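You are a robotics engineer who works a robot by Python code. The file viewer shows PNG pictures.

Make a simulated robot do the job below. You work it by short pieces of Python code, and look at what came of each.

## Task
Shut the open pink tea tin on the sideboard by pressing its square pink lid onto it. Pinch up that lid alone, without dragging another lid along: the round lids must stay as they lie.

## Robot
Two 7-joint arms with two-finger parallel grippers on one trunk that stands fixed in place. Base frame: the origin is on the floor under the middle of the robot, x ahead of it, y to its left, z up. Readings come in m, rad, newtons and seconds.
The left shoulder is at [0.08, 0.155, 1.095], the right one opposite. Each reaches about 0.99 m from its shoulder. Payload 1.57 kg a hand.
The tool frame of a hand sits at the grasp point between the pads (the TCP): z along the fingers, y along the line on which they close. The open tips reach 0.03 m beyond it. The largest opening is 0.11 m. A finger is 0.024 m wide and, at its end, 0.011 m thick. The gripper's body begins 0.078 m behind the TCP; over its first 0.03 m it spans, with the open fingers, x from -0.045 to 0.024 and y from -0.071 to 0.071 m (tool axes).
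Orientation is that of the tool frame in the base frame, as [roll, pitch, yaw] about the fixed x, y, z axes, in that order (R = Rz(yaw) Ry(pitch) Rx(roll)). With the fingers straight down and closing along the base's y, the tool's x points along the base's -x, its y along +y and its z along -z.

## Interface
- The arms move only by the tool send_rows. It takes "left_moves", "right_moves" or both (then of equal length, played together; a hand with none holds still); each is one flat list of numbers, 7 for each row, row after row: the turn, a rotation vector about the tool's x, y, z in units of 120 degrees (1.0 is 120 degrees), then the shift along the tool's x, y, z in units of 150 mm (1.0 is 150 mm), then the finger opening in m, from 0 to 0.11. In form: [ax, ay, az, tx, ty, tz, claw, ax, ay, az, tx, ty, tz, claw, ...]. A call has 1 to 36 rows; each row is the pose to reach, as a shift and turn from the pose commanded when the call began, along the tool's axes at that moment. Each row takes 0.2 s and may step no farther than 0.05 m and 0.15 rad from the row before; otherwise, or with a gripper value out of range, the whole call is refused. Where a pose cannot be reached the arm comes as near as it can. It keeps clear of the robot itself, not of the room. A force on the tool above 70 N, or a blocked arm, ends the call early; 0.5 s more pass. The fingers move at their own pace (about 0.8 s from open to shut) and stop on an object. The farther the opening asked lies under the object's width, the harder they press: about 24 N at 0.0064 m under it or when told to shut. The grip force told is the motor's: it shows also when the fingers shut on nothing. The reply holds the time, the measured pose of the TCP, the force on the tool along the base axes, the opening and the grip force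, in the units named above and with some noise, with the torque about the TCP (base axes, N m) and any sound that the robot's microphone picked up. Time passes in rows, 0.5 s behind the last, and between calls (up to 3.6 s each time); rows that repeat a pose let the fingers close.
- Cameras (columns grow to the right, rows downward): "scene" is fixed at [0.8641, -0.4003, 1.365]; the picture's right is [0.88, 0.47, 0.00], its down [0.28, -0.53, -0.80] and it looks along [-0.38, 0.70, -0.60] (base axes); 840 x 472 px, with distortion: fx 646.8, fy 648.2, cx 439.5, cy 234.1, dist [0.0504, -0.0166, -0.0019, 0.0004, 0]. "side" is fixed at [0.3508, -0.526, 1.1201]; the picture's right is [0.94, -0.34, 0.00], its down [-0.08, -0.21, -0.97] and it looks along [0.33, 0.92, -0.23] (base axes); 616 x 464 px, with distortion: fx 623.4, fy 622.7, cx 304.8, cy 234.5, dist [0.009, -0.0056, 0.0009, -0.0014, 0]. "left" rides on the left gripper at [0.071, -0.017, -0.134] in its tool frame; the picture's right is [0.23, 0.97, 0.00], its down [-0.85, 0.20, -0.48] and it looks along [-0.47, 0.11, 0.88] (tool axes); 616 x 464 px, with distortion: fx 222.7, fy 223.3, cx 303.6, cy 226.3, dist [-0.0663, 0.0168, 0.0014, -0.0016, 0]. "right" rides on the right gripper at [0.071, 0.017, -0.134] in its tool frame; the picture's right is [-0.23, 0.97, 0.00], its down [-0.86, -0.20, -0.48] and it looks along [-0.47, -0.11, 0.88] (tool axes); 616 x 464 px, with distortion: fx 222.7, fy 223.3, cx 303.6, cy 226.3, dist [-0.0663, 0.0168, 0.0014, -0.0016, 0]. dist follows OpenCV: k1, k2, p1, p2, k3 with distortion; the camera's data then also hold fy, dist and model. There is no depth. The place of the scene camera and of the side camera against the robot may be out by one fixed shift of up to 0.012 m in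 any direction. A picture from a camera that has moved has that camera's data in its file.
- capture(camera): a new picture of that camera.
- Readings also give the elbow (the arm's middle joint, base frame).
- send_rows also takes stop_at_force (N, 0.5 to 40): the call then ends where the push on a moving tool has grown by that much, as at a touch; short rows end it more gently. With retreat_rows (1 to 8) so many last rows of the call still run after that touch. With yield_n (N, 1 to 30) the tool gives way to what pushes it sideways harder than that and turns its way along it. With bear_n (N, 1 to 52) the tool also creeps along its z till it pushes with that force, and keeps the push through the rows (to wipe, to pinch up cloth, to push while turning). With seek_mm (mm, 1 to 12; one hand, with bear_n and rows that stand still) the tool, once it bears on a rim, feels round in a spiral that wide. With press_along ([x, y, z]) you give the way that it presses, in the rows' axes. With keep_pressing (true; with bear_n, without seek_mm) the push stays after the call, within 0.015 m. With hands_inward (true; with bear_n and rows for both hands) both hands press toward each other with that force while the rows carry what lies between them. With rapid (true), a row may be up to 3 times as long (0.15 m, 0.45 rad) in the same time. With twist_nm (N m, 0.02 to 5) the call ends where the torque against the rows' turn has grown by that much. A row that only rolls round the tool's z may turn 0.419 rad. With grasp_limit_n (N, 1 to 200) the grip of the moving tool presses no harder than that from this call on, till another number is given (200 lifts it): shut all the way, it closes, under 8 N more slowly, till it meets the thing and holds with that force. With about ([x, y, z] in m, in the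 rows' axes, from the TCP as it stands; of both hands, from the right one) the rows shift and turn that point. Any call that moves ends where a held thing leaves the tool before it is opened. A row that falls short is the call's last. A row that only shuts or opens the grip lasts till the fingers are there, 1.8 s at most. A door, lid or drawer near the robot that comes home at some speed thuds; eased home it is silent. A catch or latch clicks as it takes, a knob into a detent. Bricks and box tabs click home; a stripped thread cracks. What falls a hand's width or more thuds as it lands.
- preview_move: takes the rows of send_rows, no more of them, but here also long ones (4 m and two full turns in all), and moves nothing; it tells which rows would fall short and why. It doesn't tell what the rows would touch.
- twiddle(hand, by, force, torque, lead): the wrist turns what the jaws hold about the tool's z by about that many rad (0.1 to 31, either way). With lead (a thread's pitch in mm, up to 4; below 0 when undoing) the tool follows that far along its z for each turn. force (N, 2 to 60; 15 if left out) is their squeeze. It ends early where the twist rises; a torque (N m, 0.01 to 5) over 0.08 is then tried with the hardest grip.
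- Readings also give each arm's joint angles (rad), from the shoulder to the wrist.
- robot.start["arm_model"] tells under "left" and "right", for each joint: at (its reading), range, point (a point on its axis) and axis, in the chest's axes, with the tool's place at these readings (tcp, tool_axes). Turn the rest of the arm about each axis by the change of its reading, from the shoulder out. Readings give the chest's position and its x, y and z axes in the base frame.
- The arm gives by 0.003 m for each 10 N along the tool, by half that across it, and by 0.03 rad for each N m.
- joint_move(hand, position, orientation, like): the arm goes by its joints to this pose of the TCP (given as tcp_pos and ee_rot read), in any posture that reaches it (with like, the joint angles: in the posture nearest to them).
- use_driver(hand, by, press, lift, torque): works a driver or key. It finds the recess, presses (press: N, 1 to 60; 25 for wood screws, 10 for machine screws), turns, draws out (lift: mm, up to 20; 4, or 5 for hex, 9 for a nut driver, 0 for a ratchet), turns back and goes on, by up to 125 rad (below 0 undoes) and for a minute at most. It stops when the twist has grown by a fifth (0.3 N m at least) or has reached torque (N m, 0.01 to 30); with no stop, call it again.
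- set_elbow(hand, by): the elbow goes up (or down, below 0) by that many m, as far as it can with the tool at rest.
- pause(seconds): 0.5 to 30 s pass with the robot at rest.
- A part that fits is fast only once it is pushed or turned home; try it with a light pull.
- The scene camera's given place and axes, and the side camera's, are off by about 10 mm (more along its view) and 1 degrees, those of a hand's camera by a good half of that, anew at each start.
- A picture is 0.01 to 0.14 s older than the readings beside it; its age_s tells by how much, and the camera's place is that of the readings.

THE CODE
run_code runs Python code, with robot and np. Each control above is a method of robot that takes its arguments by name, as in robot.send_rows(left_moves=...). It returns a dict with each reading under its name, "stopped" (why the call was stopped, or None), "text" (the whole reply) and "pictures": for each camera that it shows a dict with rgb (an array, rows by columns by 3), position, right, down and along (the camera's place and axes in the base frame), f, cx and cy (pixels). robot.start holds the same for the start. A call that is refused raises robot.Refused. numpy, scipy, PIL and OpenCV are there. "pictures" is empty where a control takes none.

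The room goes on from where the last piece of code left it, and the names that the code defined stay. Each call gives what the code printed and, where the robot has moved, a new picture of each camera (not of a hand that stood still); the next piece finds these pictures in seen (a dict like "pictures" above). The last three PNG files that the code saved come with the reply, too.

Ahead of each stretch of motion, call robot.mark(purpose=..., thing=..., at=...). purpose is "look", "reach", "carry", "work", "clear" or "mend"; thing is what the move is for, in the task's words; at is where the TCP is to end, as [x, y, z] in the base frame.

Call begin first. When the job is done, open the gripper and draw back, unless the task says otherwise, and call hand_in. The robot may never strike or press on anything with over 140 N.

Request:
begin()

```text
The code runs in /workdir/runs/start0.
clock: 0.0
left_tcp_pos: [0.5341, 0.2835, 1.0633]
left_ee_rot: [3.141, -0.002, 3.141]
left_ft_force: [-0.6, 0.1, 0.2]
left_torque: [-0.06, 0.03, -0.02]
left_width: 0.1099
left_gripper_force: 0.1
left_joint angles: [0.188, 0.262, -0.016, 1.827, -0.178, 1.026, -0.113]
left_elbow: [0.2154, 0.2414, 1.4567]
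right_tcp_pos: [0.529, -0.1163, 1.104]
right_ee_rot: [-3.139, -0.001, -3.14]
right_ft_force: [-0.4, 0.2, 0.3]
right_torque: [-0.01, -0.02, 0.02]
right_width: 0.1101
right_gripper_force: 0.1
right_joint angles: [-0.164, 0.232, 0.01, 1.827, -0.18, 1.114, 0.255]
right_elbow: [0.2056, -0.1939, 1.4655]
chest position: [0.0825, -0.0003, 1.0952]
chest axes: [[1.0, 0.0002, -0.0029], [-0.0002, 1.0, -0.0003], [0.0029, 0.0003, 1.0]]
at 0 s; pictures: scene, right, left, side
```

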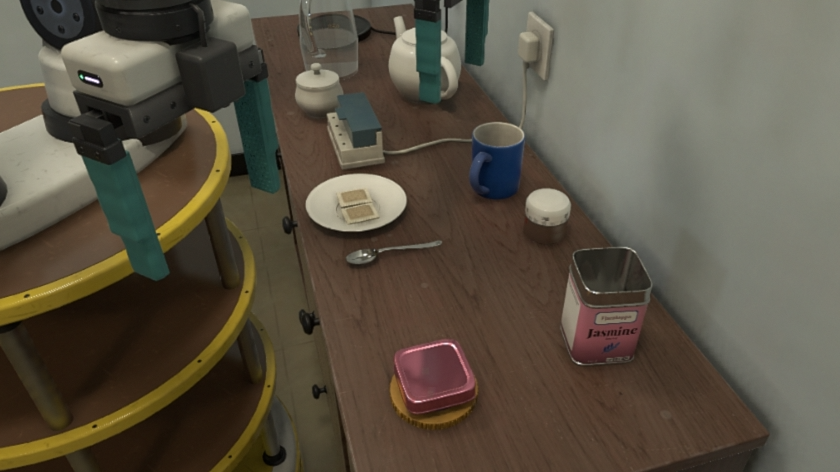

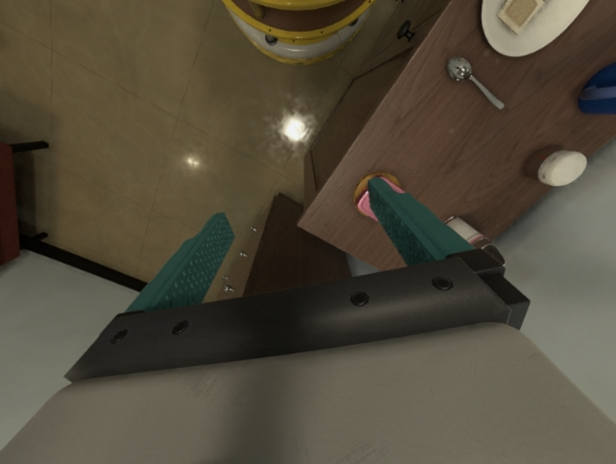

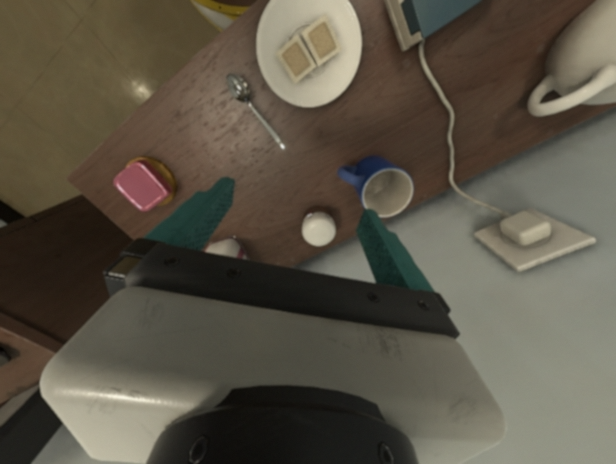

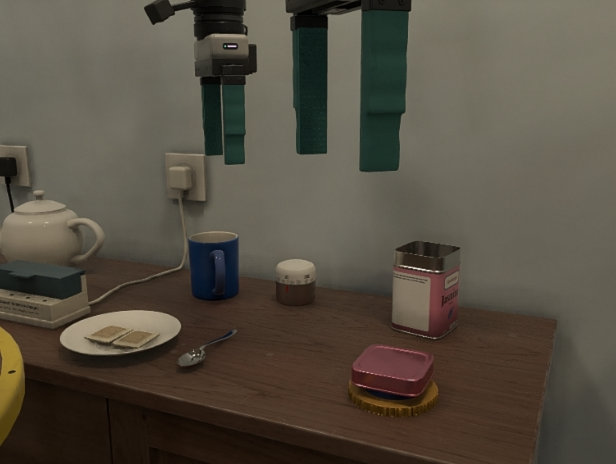

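```python
import cv2, json
from PIL import Image
P = robot.start["pictures"]
for k,v in P.items():
    print(k, {a:(b if a!='rgb' else b.shape) for a,b in v.items()})
print({k:v for k,v in robot.start.items() if k not in('pictures',)})
def crop(pic, box, s, name):
    x0,y0,x1,y1=box
    im=pic['rgb'][y0:y1,x0:x1]
    im=cv2.resize(im,None,fx=s,fy=s,interpolation=cv2.INTER_CUBIC)
    Image.fromarray(im).save(name)
crop(P['scene'],(370,320,500,440),8,'a.png')
crop(P['side'],(330,325,460,430),8,'b.png')
crop(P['scene'],(545,235,675,375),7,'c.png')
```

```text
scene {'position': array([ 0.8641, -0.4003,  1.365 ]), 'right': array([0.8818, 0.4717, 0.    ]), 'down': array([ 0.2844, -0.5316, -0.7978]), 'along': array([-0.3763,  0.7035, -0.6029]), 'f': 646.8, 'cx': 439.5, 'cy': 234.1, 'fy': 648.2, 'dist': array([ 0.0504, -0.0166, -0.0019,  0.0004,  0.    ]), 'model': 'radial', 'age_s': 0.055, 'rgb': (472, 840, 3)}
right {'position': array([ 0.4581, -0.1009,  1.2356]), 'right': array([ 0.225 ,  0.9744, -0.0017]), 'down': array([ 0.8557, -0.1968,  0.4786]), 'along': array([ 0.466 , -0.1091, -0.878 ]), 'f': 222.7, 'cx': 303.6, 'cy': 226.3, 'fy': 223.3, 'dist': array([-0.0663,  0.0168,  0.0014, -0.0016,  0.    ]), 'model': 'radial', 'age_s': 0.043, 'rgb': (464, 616, 3)}
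left {'position': array([0.4634, 0.2669, 1.1965]), 'right': array([-0.2272,  0.9738, -0.0017]), 'down': array([0.8551, 0.2003, 0.4782]), 'along': array([ 0.4659,  0.1072, -0.8783]), 'f': 222.7, 'cx': 303.6, 'cy': 226.3, 'fy': 223.3, 'dist': array([-0.0663,  0.0168,  0.0014, -0.0016,  0.    ]), 'model': 'radial', 'age_s': 0.044, 'rgb': (464, 616, 3)}
side {'position': array([ 0.3508, -0.526 ,  1.1201]), 'right': array([ 0.9399, -0.3414,  0.    ]), 'down': array([-0.0775, -0.2134, -0.9739]), 'along': array([ 0.3325,  0.9154, -0.227 ]), 'f': 623.4, 'cx': 304.8, 'cy': 234.5, 'fy': 622.7, 'dist': array([ 0.009 , -0.0056,  0.0009, -0.0014,  0.    ]), 'model': 'radial', 'age_s': 0.078, 'rgb': (464, 616, 3)}
{'stopped': None, 'text': 'clock: 0.0\nleft_tcp_pos: [0.5341, 0.2835, 1.0633]\nleft_ee_rot: [3.141, -0.002, 3.141]\nleft_ft_force: [-0.6, 0.1, 0.2]\nleft_torque: [-0.06, 0.03, -0.02]\nleft_width: 0.1099\nleft_gripper_force: 0.1\nleft_joint angles: [0.188, 0.262, -0.016, 1.827, -0.178, 1.026, -0.113]\nleft_elbow: [0.2154, 0.2414, 1.4567]\nright_tcp_pos: [0.529, -0.1163, 1.104]\nright_ee_rot: [-3.139, -0.001, -3.14]\nright_ft_force: [-0.4, 0.2, 0.3]\nright_torque: [-0.01, -0.02, 0.02]\nright_width: 0.1101\nright_gripper_force: 0.1\nright_joint angles: [-0.164, 0.232, 0.01, 1.827, -0.18, 1.114, 0.255]\nright_elbow: [0.2056, -0.1939, 1.4655]\nchest position: [0.0825, -0.0003, 1.0952]\nchest axes: [[1.0, 0.0002, -0.0029], [-0.0002, 1.0, -0.0003], [0.0029, 0.0003, 1.0]]', 'clock': 0.0, 'left_tcp_pos': [0.5341, 0.2835, 1.0633], 'left_ee_rot': [3.141, -0.002, 3.141], 'left_ft_force': [-0.6, 0.1, 0.2], 'left_torque': [-0.06, 0.03, -0.02], 'left_width': 0.1099, 'left_gripper_force': 0.1, 'left_joint angles': [0.188, 0.262, -0.016, 1.827, -0.178, 1.026, -0.113], 'left_elbow': [0.2154,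 0.2414, 1.4567], 'right_tcp_pos': [0.529, -0.1163, 1.104], 'right_ee_rot': [-3.139, -0.001, -3.14], 'right_ft_force': [-0.4, 0.2, 0.3], 'right_torque': [-0.01, -0.02, 0.02], 'right_width': 0.1101, 'right_gripper_force': 0.1, 'right_joint angles': [-0.164, 0.232, 0.01, 1.827, -0.18, 1.114, 0.255], 'right_elbow': [0.2056, -0.1939, 1.4655], 'chest position': [0.0825, -0.0003, 1.0952], 'chest axes': [[1.0, 0.0002, -0.0029], [-0.0002, 1.0, -0.0003], [0.0029, 0.0003, 1.0]], 'arm_model': {'left': {'at': [0.18902, 0.26128, -0.01518, 1.82666, -0.17837, 1.02625, -0.11292], 'range': [[-2.25147, 2.25147], [-1.46608, 2.05949], [-2.56563, 2.56563], [0.03491, 2.56563], [-2.86234, 2.86234], [-2.00713, 2.00713], [-3.00197, 3.00197]], 'point': [[-0.0028, 0.1308, -0.1477], [-0.0032, 0.1546, 0.0004], [0.0263, 0.1783, 0.1118], [0.1317, 0.2395, 0.3608], [0.2451, 0.2593, 0.3362], [0.4467, 0.2822, 0.2147], [0.4471, 0.2822, 0.1447]], 'axis': [[-0.0029, 0.159, 0.9873], [-0.1874, 0.9697, -0.1567], [-0.2509, -0.2015, -0.9468], [-0.2017, 0.9675, -0.1524], [-0.8524, -0.0968, 0.5138], [-0.1129, 0.9936, -0.0002], [-0.0048, -0.0004, 1.0]], 'slides': [False, False, False, False, False, False, False], 'tcp': [0.4479, 0.2823, -0.0283], 'tool_axes': [[-1.0, -0.0003, -0.0048], [-0.0003, 1.0, 0.0004], [0.0048, 0.0004, -1.0]]}, 'right': {'at': [-0.16424, 0.2323, 0.00977, 1.82806, -0.17977, 1.11317, 0.25534], 'range': [[-2.25147, 2.25147], [-1.46608, 2.05949], [-2.56563, 2.56563], [0.03491, 2.56563], [-2.86234, 2.86234], [-2.00713, 2.00713], [-3.00197, 3.00197]], 'point': [[-0.0028, -0.1314, -0.1478], [-0.0032, -0.1554, 0.0003], [0.0232, -0.1693, 0.1141], [0.1217, -0.1939, 0.3721], [0.2363, -0.1711, 0.3575], [0.4422, -0.1174, 0.2541], [0.4425, -0.1175, 0.1841]], 'axis': [[0.0029, 0.1597, -0.9872], [-0.164, 0.9739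, 0.157], [0.2243, -0.1182, 0.9673], [-0.1734, 0.9719, 0.159], [0.8703, 0.2268, -0.4371], [-0.2531, 0.9674, -0.0019], [0.0055, -0.0005, -1.0]], 'slides': [False, False, False, False, False, False, False], 'tcp': [0.4435, -0.1175, 0.0111], 'tool_axes': [[-1.0, -0.0005, -0.0055], [-0.0005, 1.0, -0.0005], [0.0055, -0.0005, -1.0]]}}}
at 0 s; pictures: a.png, b.png, c.png
```

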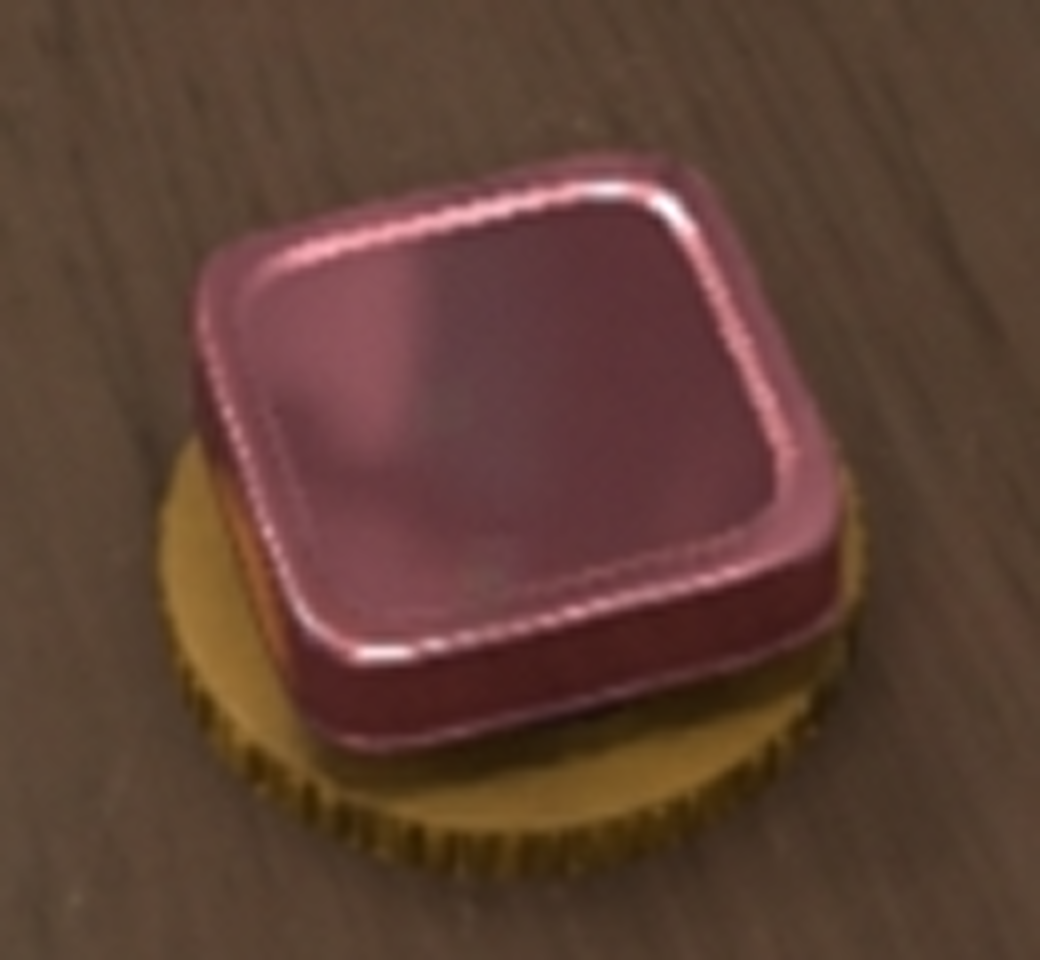

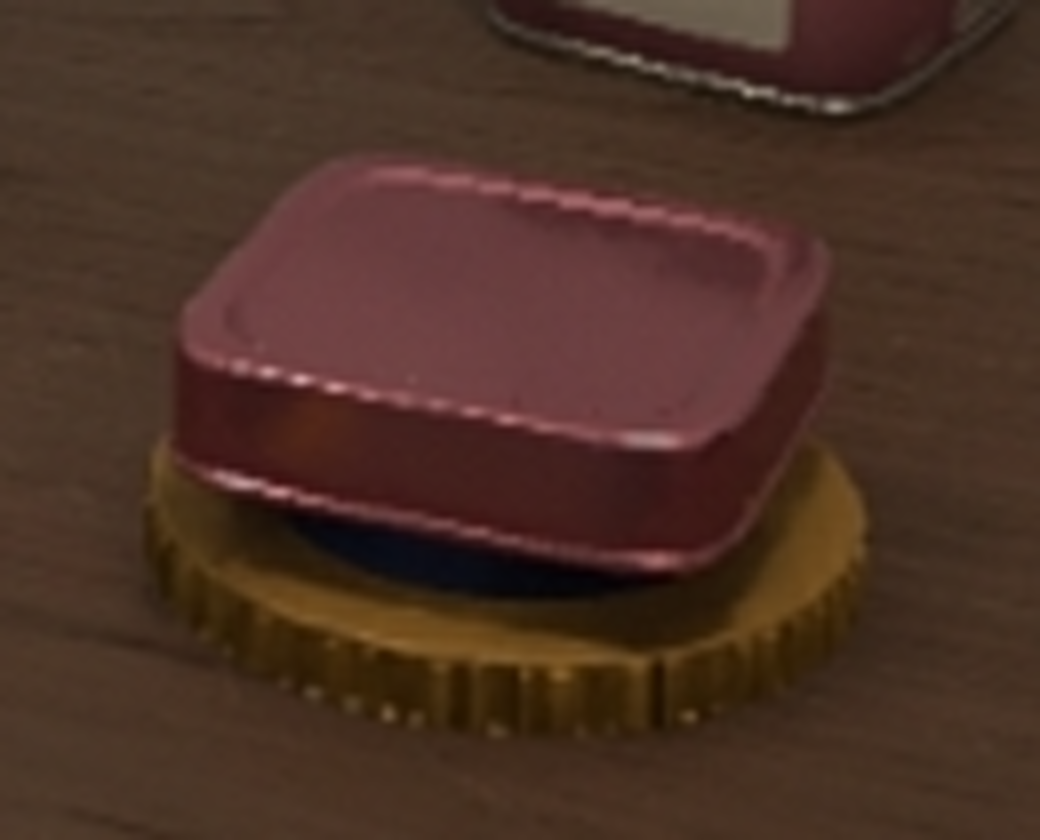

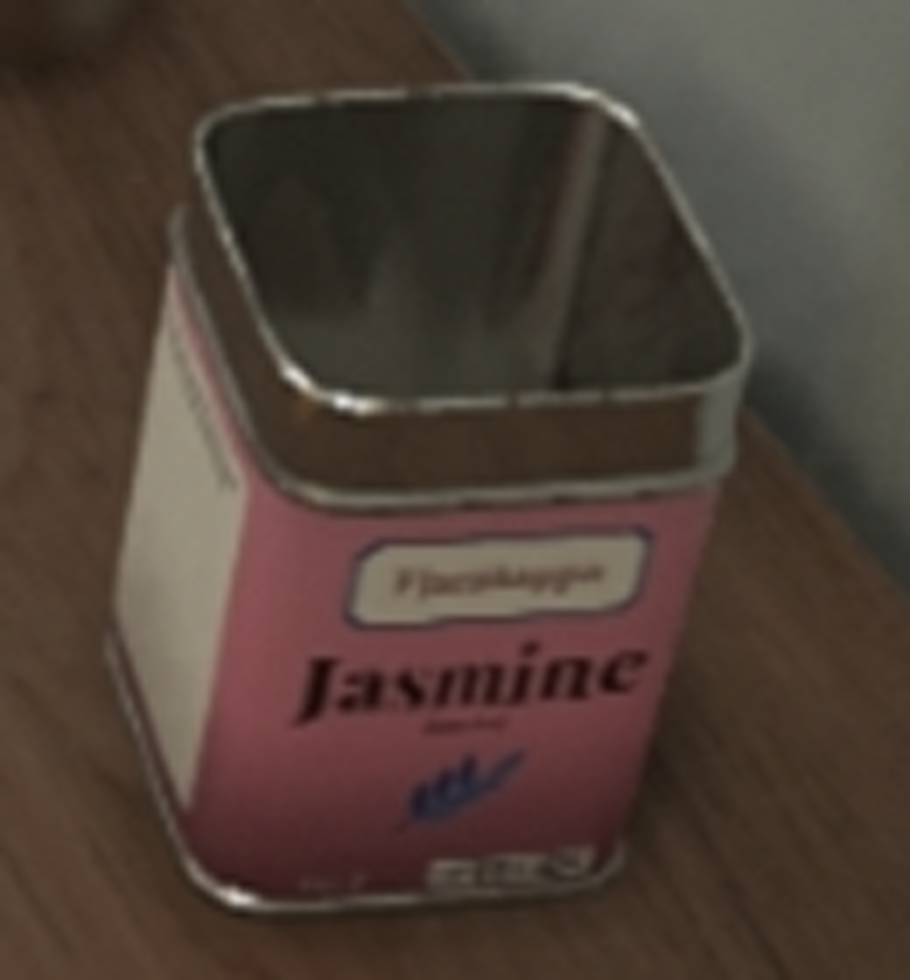

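```python
crop(P['side'],(375,225,480,350),8,'a.png')
crop(P['left'],(95,140,195,225),10,'b.png')
crop(P['right'],(335,150,515,280),6,'c.png')
```

```text
at 0 s; pictures: a.png, b.png, c.png
```

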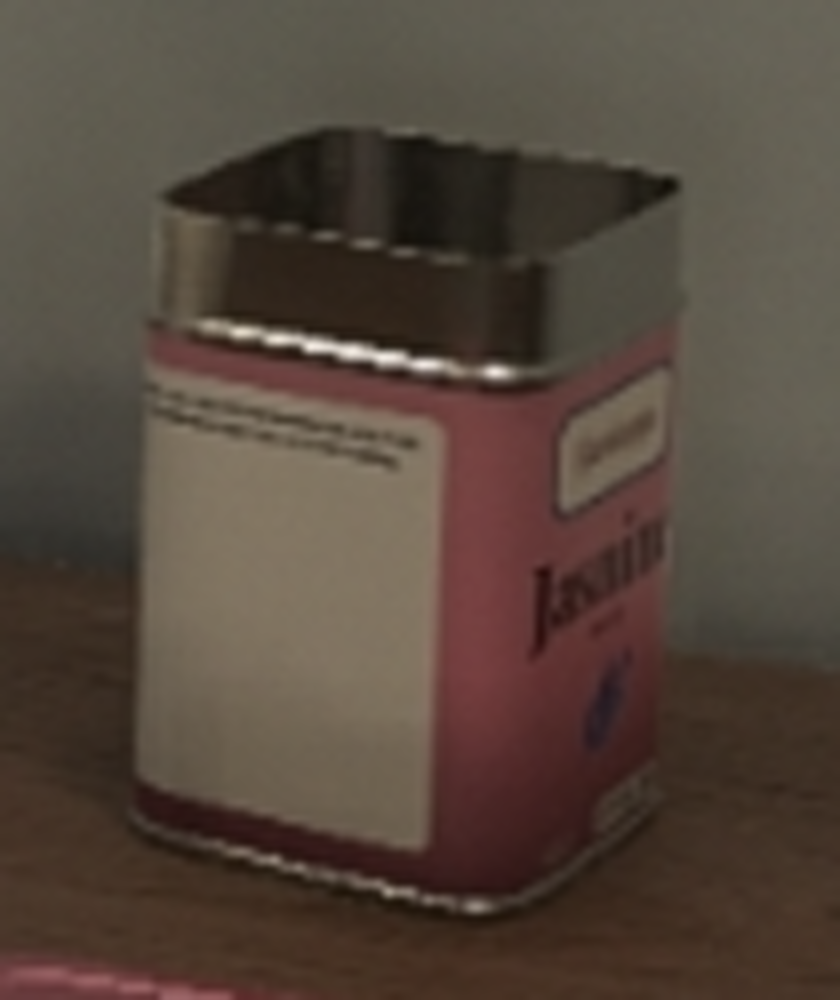

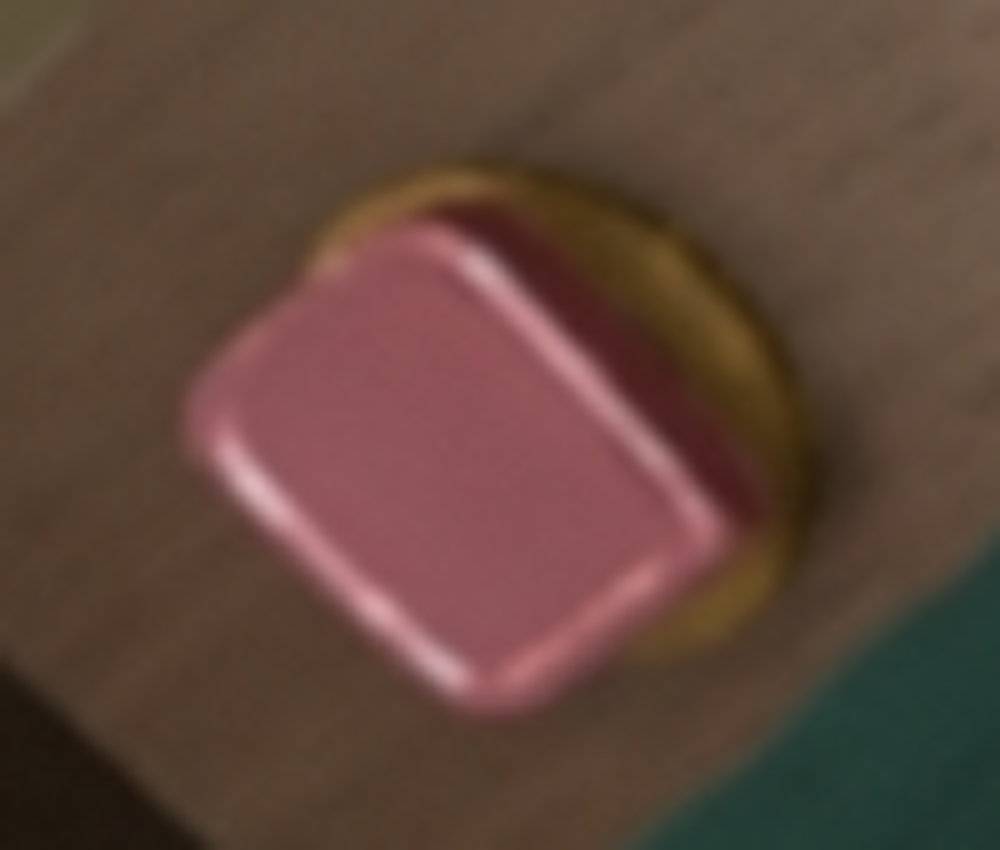

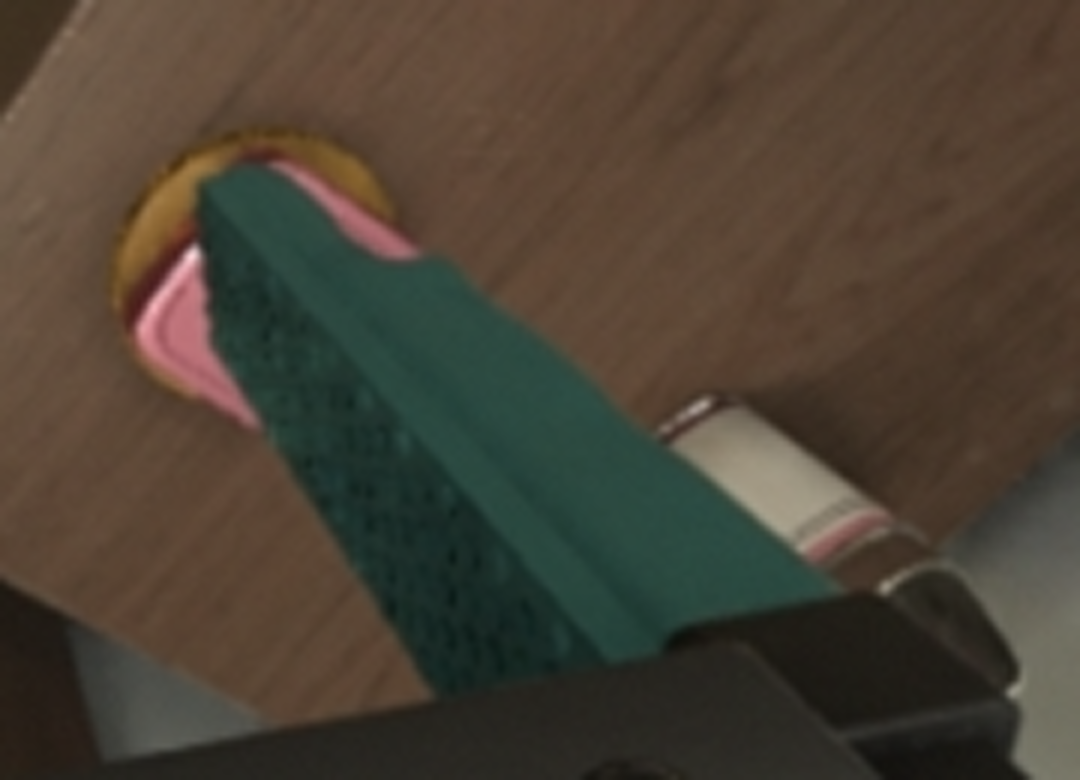

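```python
from scipy.spatial.transform import Rotation as Rot
from scipy.optimize import least_squares
def camR(c): return np.array([c['right'],c['down'],c['along']])
def K(c): return np.array([[c['f'],0,c['cx']],[0,c['fy'],c['cy']],[0,0,1.]])
def proj(c,X):
    X=np.atleast_2d(np.asarray(X,float))
    Y=(X-c['position'])@camR(c).T
    x=Y[:,0]/Y[:,2]; y=Y[:,1]/Y[:,2]
    k1,k2,p1,p2,k3=c['dist']; r2=x*x+y*y
    f=1+k1*r2+k2*r2**2+k3*r2**3
    xd=x*f+2*p1*x*y+p2*(r2+2*x*x); yd=y*f+p1*(r2+2*y*y)+2*p2*x*y
    return np.stack([c['f']*xd+c['cx'],c['fy']*yd+c['cy']],1)
def ray(c,uv):
    p=cv2.undistortPointsIter(np.array([[uv]],float),K(c),np.array(c['dist']),None,None,(3,100,1e-10))[0,0]
    d=camR(c).T@np.array([p[0],p[1],1.]); return d/np.linalg.norm(d)
def tri(obs):
    A=np.zeros((3,3));b=np.zeros(3)
    for c,uv in obs:
        d=ray(c,uv);M=np.eye(3)-np.outer(d,d);A+=M;b+=M@c['position']
    X=np.linalg.solve(A,b)
    return X,[np.round(proj(c,X)[0]-uv,1) for c,uv in obs]
def onz(c,uv,z):
    d=ray(c,uv);return c['position']+d*(z-c['position'][2])/d[2]
def uc(box,s,p): return np.array([box[0]+(p[0]+.5)/s-.5,box[1]+(p[1]+.5)/s-.5])
S,D,Lc,Rc=P['scene'],P['side'],P['left'],P['right']
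print('lid top',tri([(S,uc((370,320),8,(520,405))),(D,uc((330,325),8,(505,298))),(Lc,uc((95,140),10,(458,468)))]))
print('lid top',tri([(S,uc((370,320),8,(520,405))),(D,uc((330,325),8,(505,298)))]))
print('tin top',tri([(S,uc((545,235),7,(472,245))),(D,uc((375,225),8,(422,192)))]))
print('spoon end',tri([(S,(441,242.5)),(D,(236,331.5)),(Lc,(283,148)),(Rc,(503,107))]))
print('corner',tri([(S,(768,436)),(D,(556,320))]))
crop(S,(60,60,300,300),4,'a.png')
crop(D,(180,0,430,190),4,'b.png')
crop(S,(390,0,570,130),6,'c.png')
```

```text
lid top (array([0.64310216, 0.01218862, 0.83540207]), [array([ 4.7, -4.6]), array([-1.2,  5.8]), array([-3.1, -0.3])])
lid top (array([0.64211263, 0.00259412, 0.8430679 ]), [array([-0.5, -3.7]), array([2.5, 2.8])])
tin top (array([0.77388727, 0.1619613 , 0.91418679]), [array([-0.6, -3. ]), array([1.6, 1.9])])
spoon end (array([0.52960515, 0.24397089, 0.80442326]), [array([ 4.8, -1.6]), array([-2. , -0.6]), array([-1.2, -2. ]), array([-2.5,  0.2])])
corner (array([0.96289183, 0.12082029, 0.80324965]), [array([-1.5, -6.2]), array([3.5, 3. ])])
at 0 s; pictures: a.png, b.png, c.png
```

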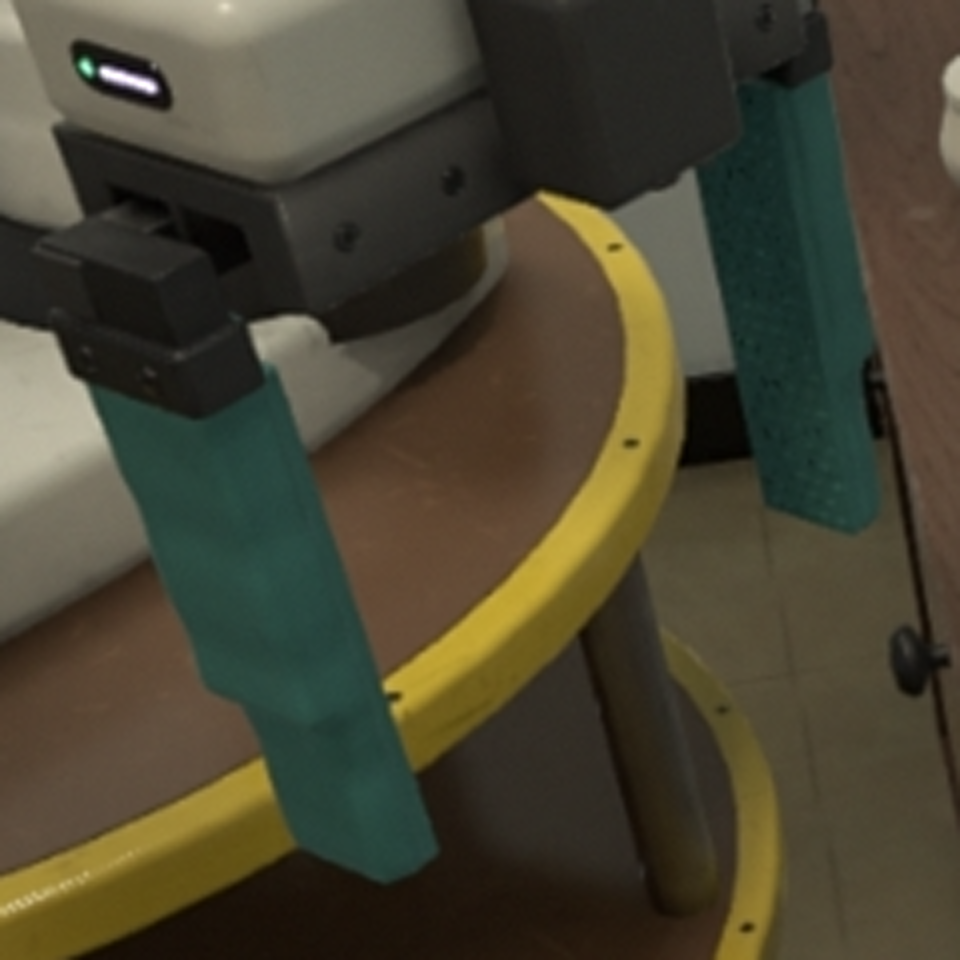

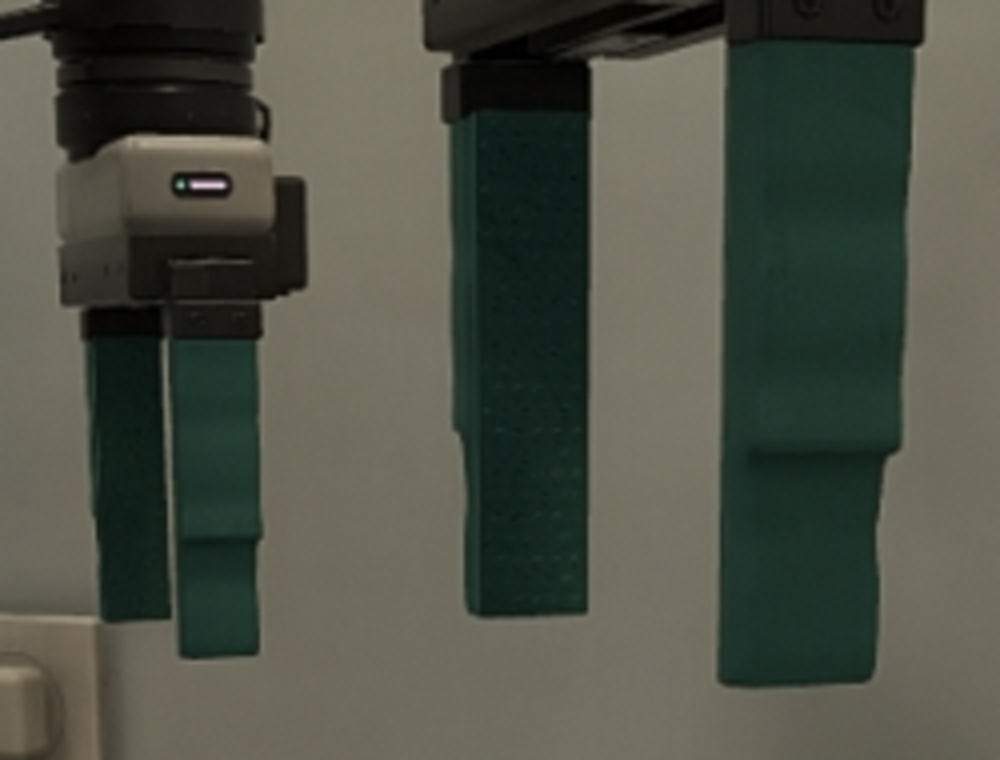

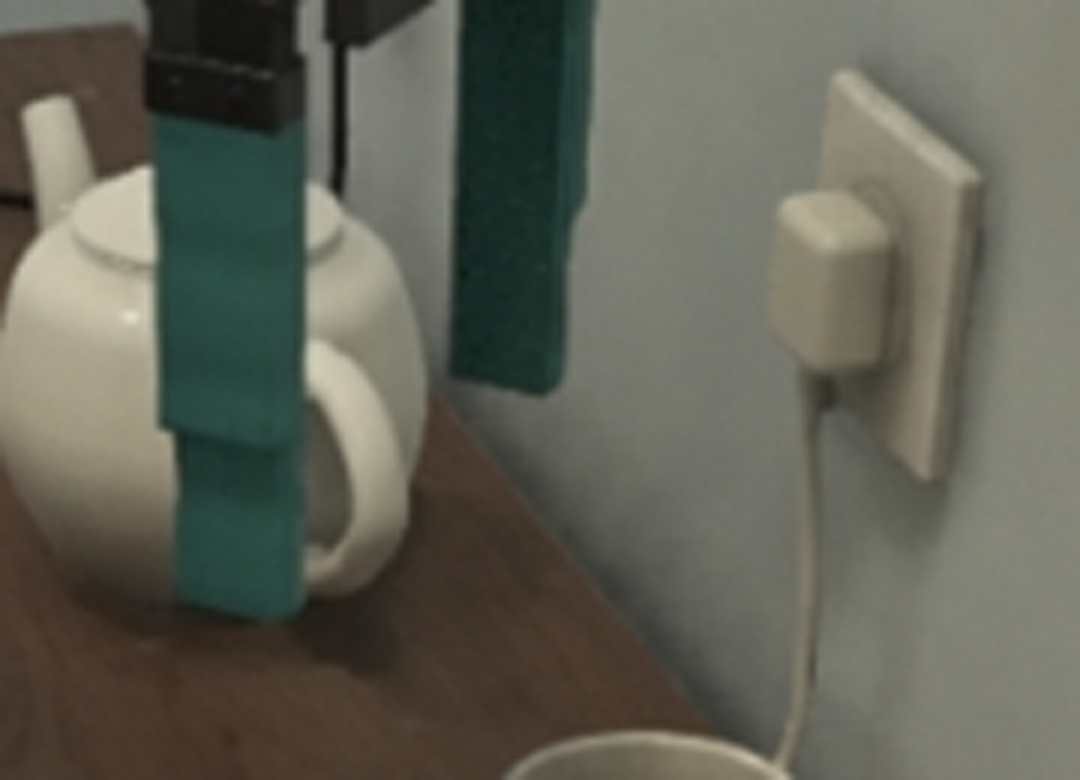

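```python
def avg(cam,n=6):
    ims=[];pos=[];ax=[]
    for i in range(n):
        r=robot.capture(camera=cam); c=r['pictures'][cam]
        ims.append(c['rgb'].astype(float)); pos.append(c['position']); ax.append(camR(c))
    c=dict(c); c['img']=np.mean(ims,0); c['rgb']=np.clip(c['img']+.5,0,255).astype(np.uint8)
    c['position']=np.mean(pos,0); U,_,Vt=np.linalg.svd(np.mean(ax,0)); A=U@Vt
    c['right'],c['down'],c['along']=A
    return c,r
r=robot.capture(camera='side'); print(r.keys(), r['text'])
```

```text
dict_keys(['stopped', 'text', 'taken', 'pictures']) taken
at 0 s; pictures: none, as the robot has not moved
```

```python
A0={k:avg(k,8)[0] for k in ['scene','side','left','right']}
S,D,Lc,Rc=A0['scene'],A0['side'],A0['left'],A0['right']
print(Lc['position'],camR(Lc),Rc['position'])
crop(Lc,(50,0,350,280),4,'a.png')
crop(Lc,(316,0,616,280),4,'b.png')
crop(Rc,(190,0,616,280),3,'c.png')
```

```text
[0.4634 0.2669 1.1965] [[-0.22720087  0.97384647 -0.00167658]
 [ 0.85513179  0.2003276   0.47814064]
 [ 0.46597144  0.10720027 -0.87828168]] [ 0.4581 -0.1009  1.2356]
at 0 s; pictures: a.png, b.png, c.png
```

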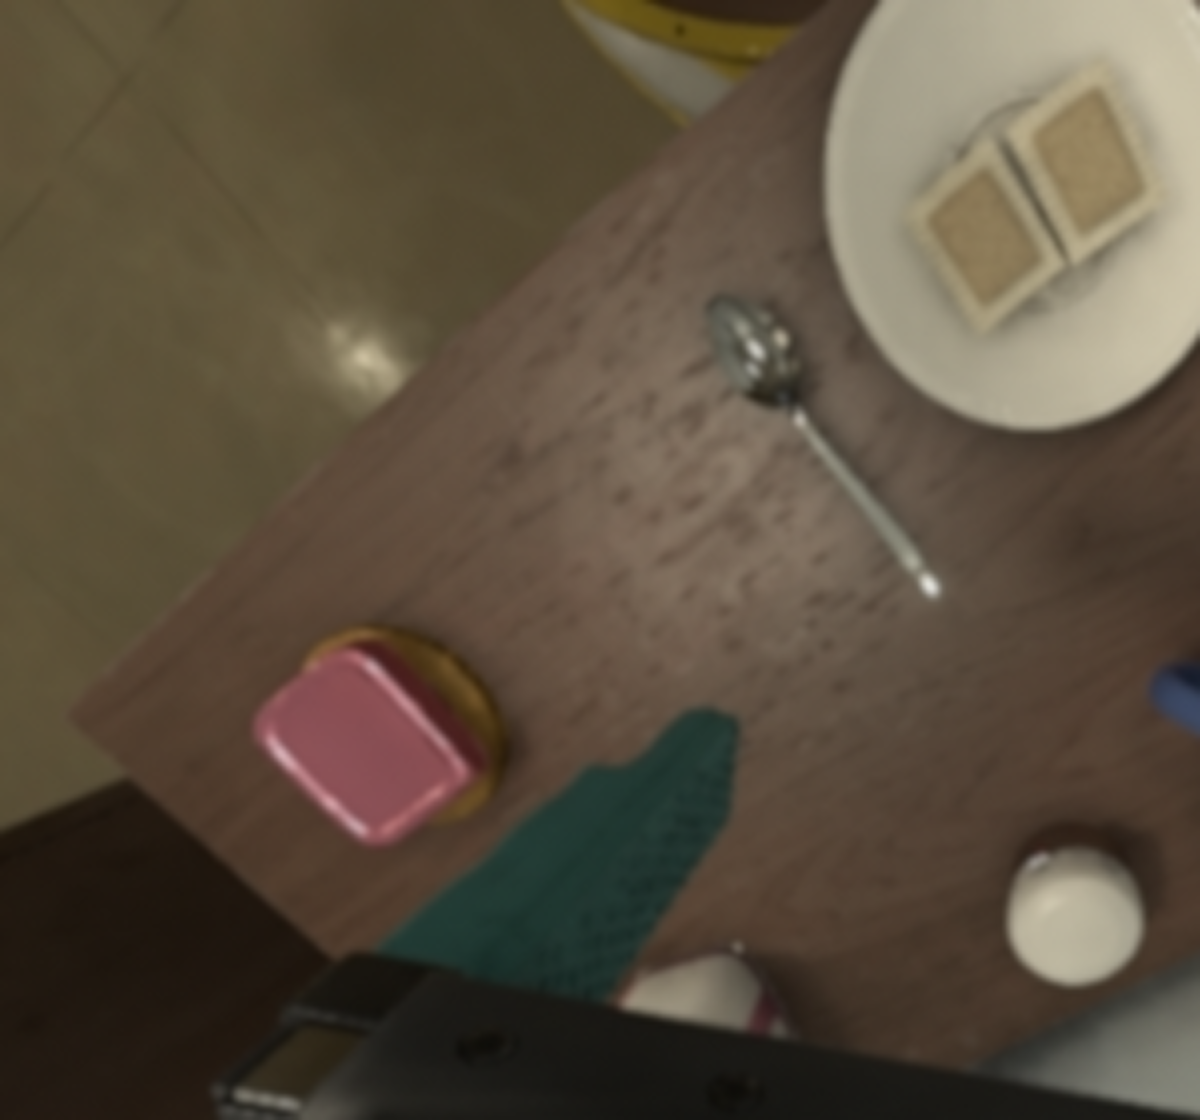

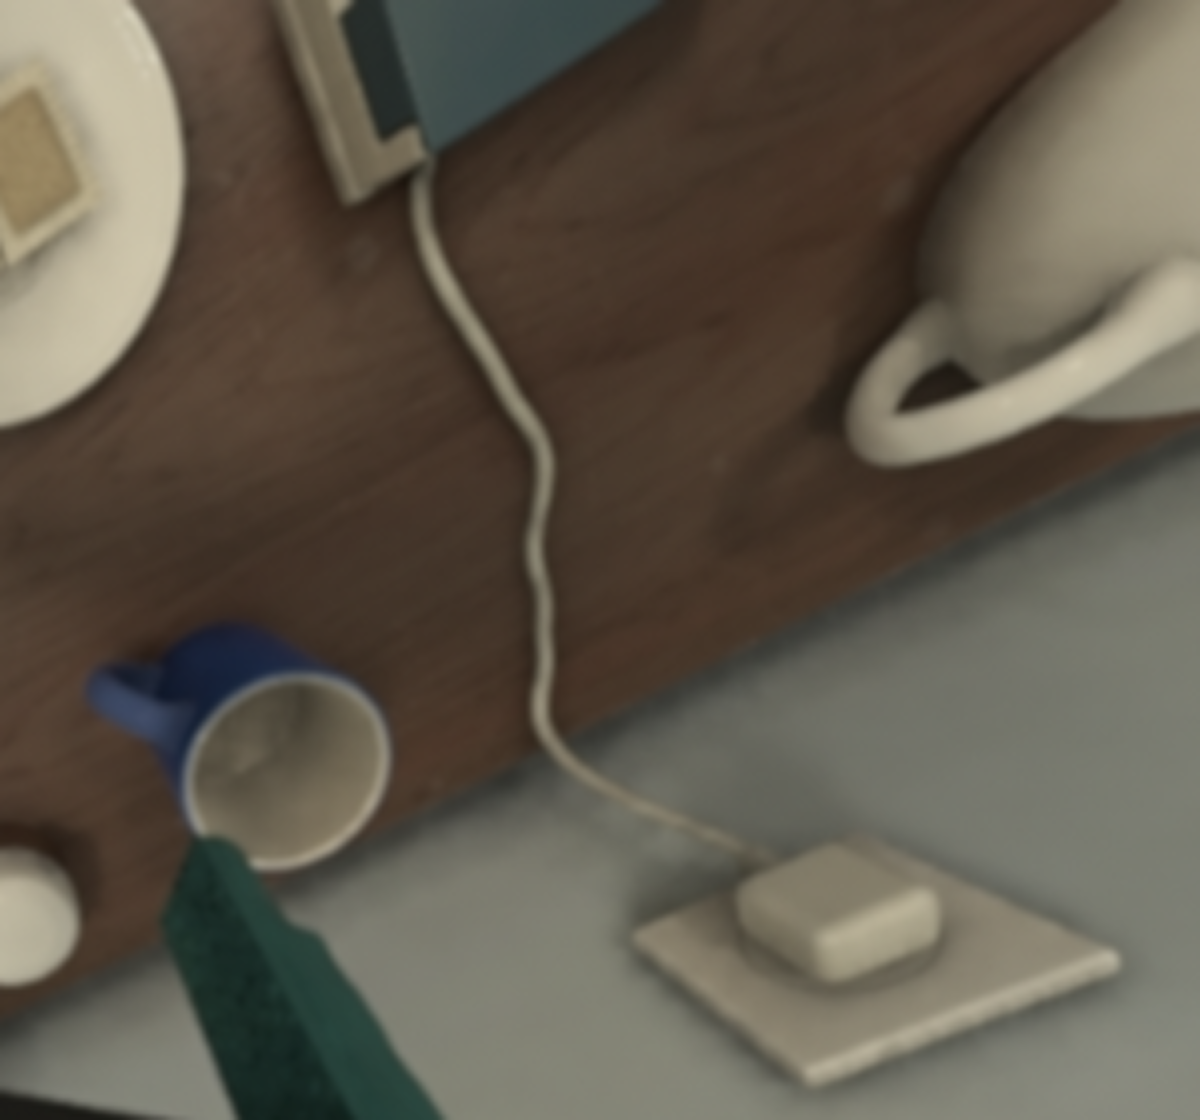

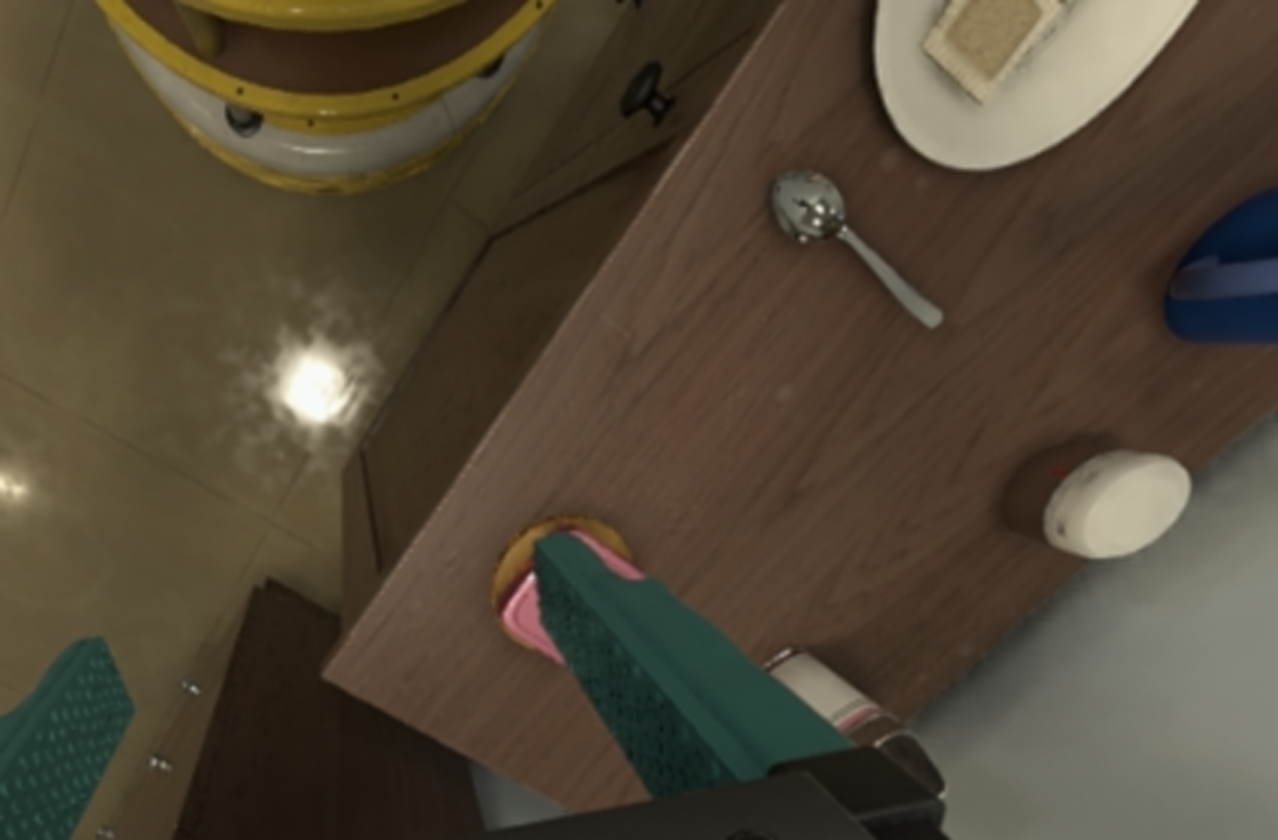

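```python
crop(S,(290,80,590,280),4,'a.png')
crop(D,(0,140,330,380),4,'b.png')
crop(S,(640,340,840,472),5,'c.png')
```

```text
at 0 s; pictures: a.png, b.png, c.png
```

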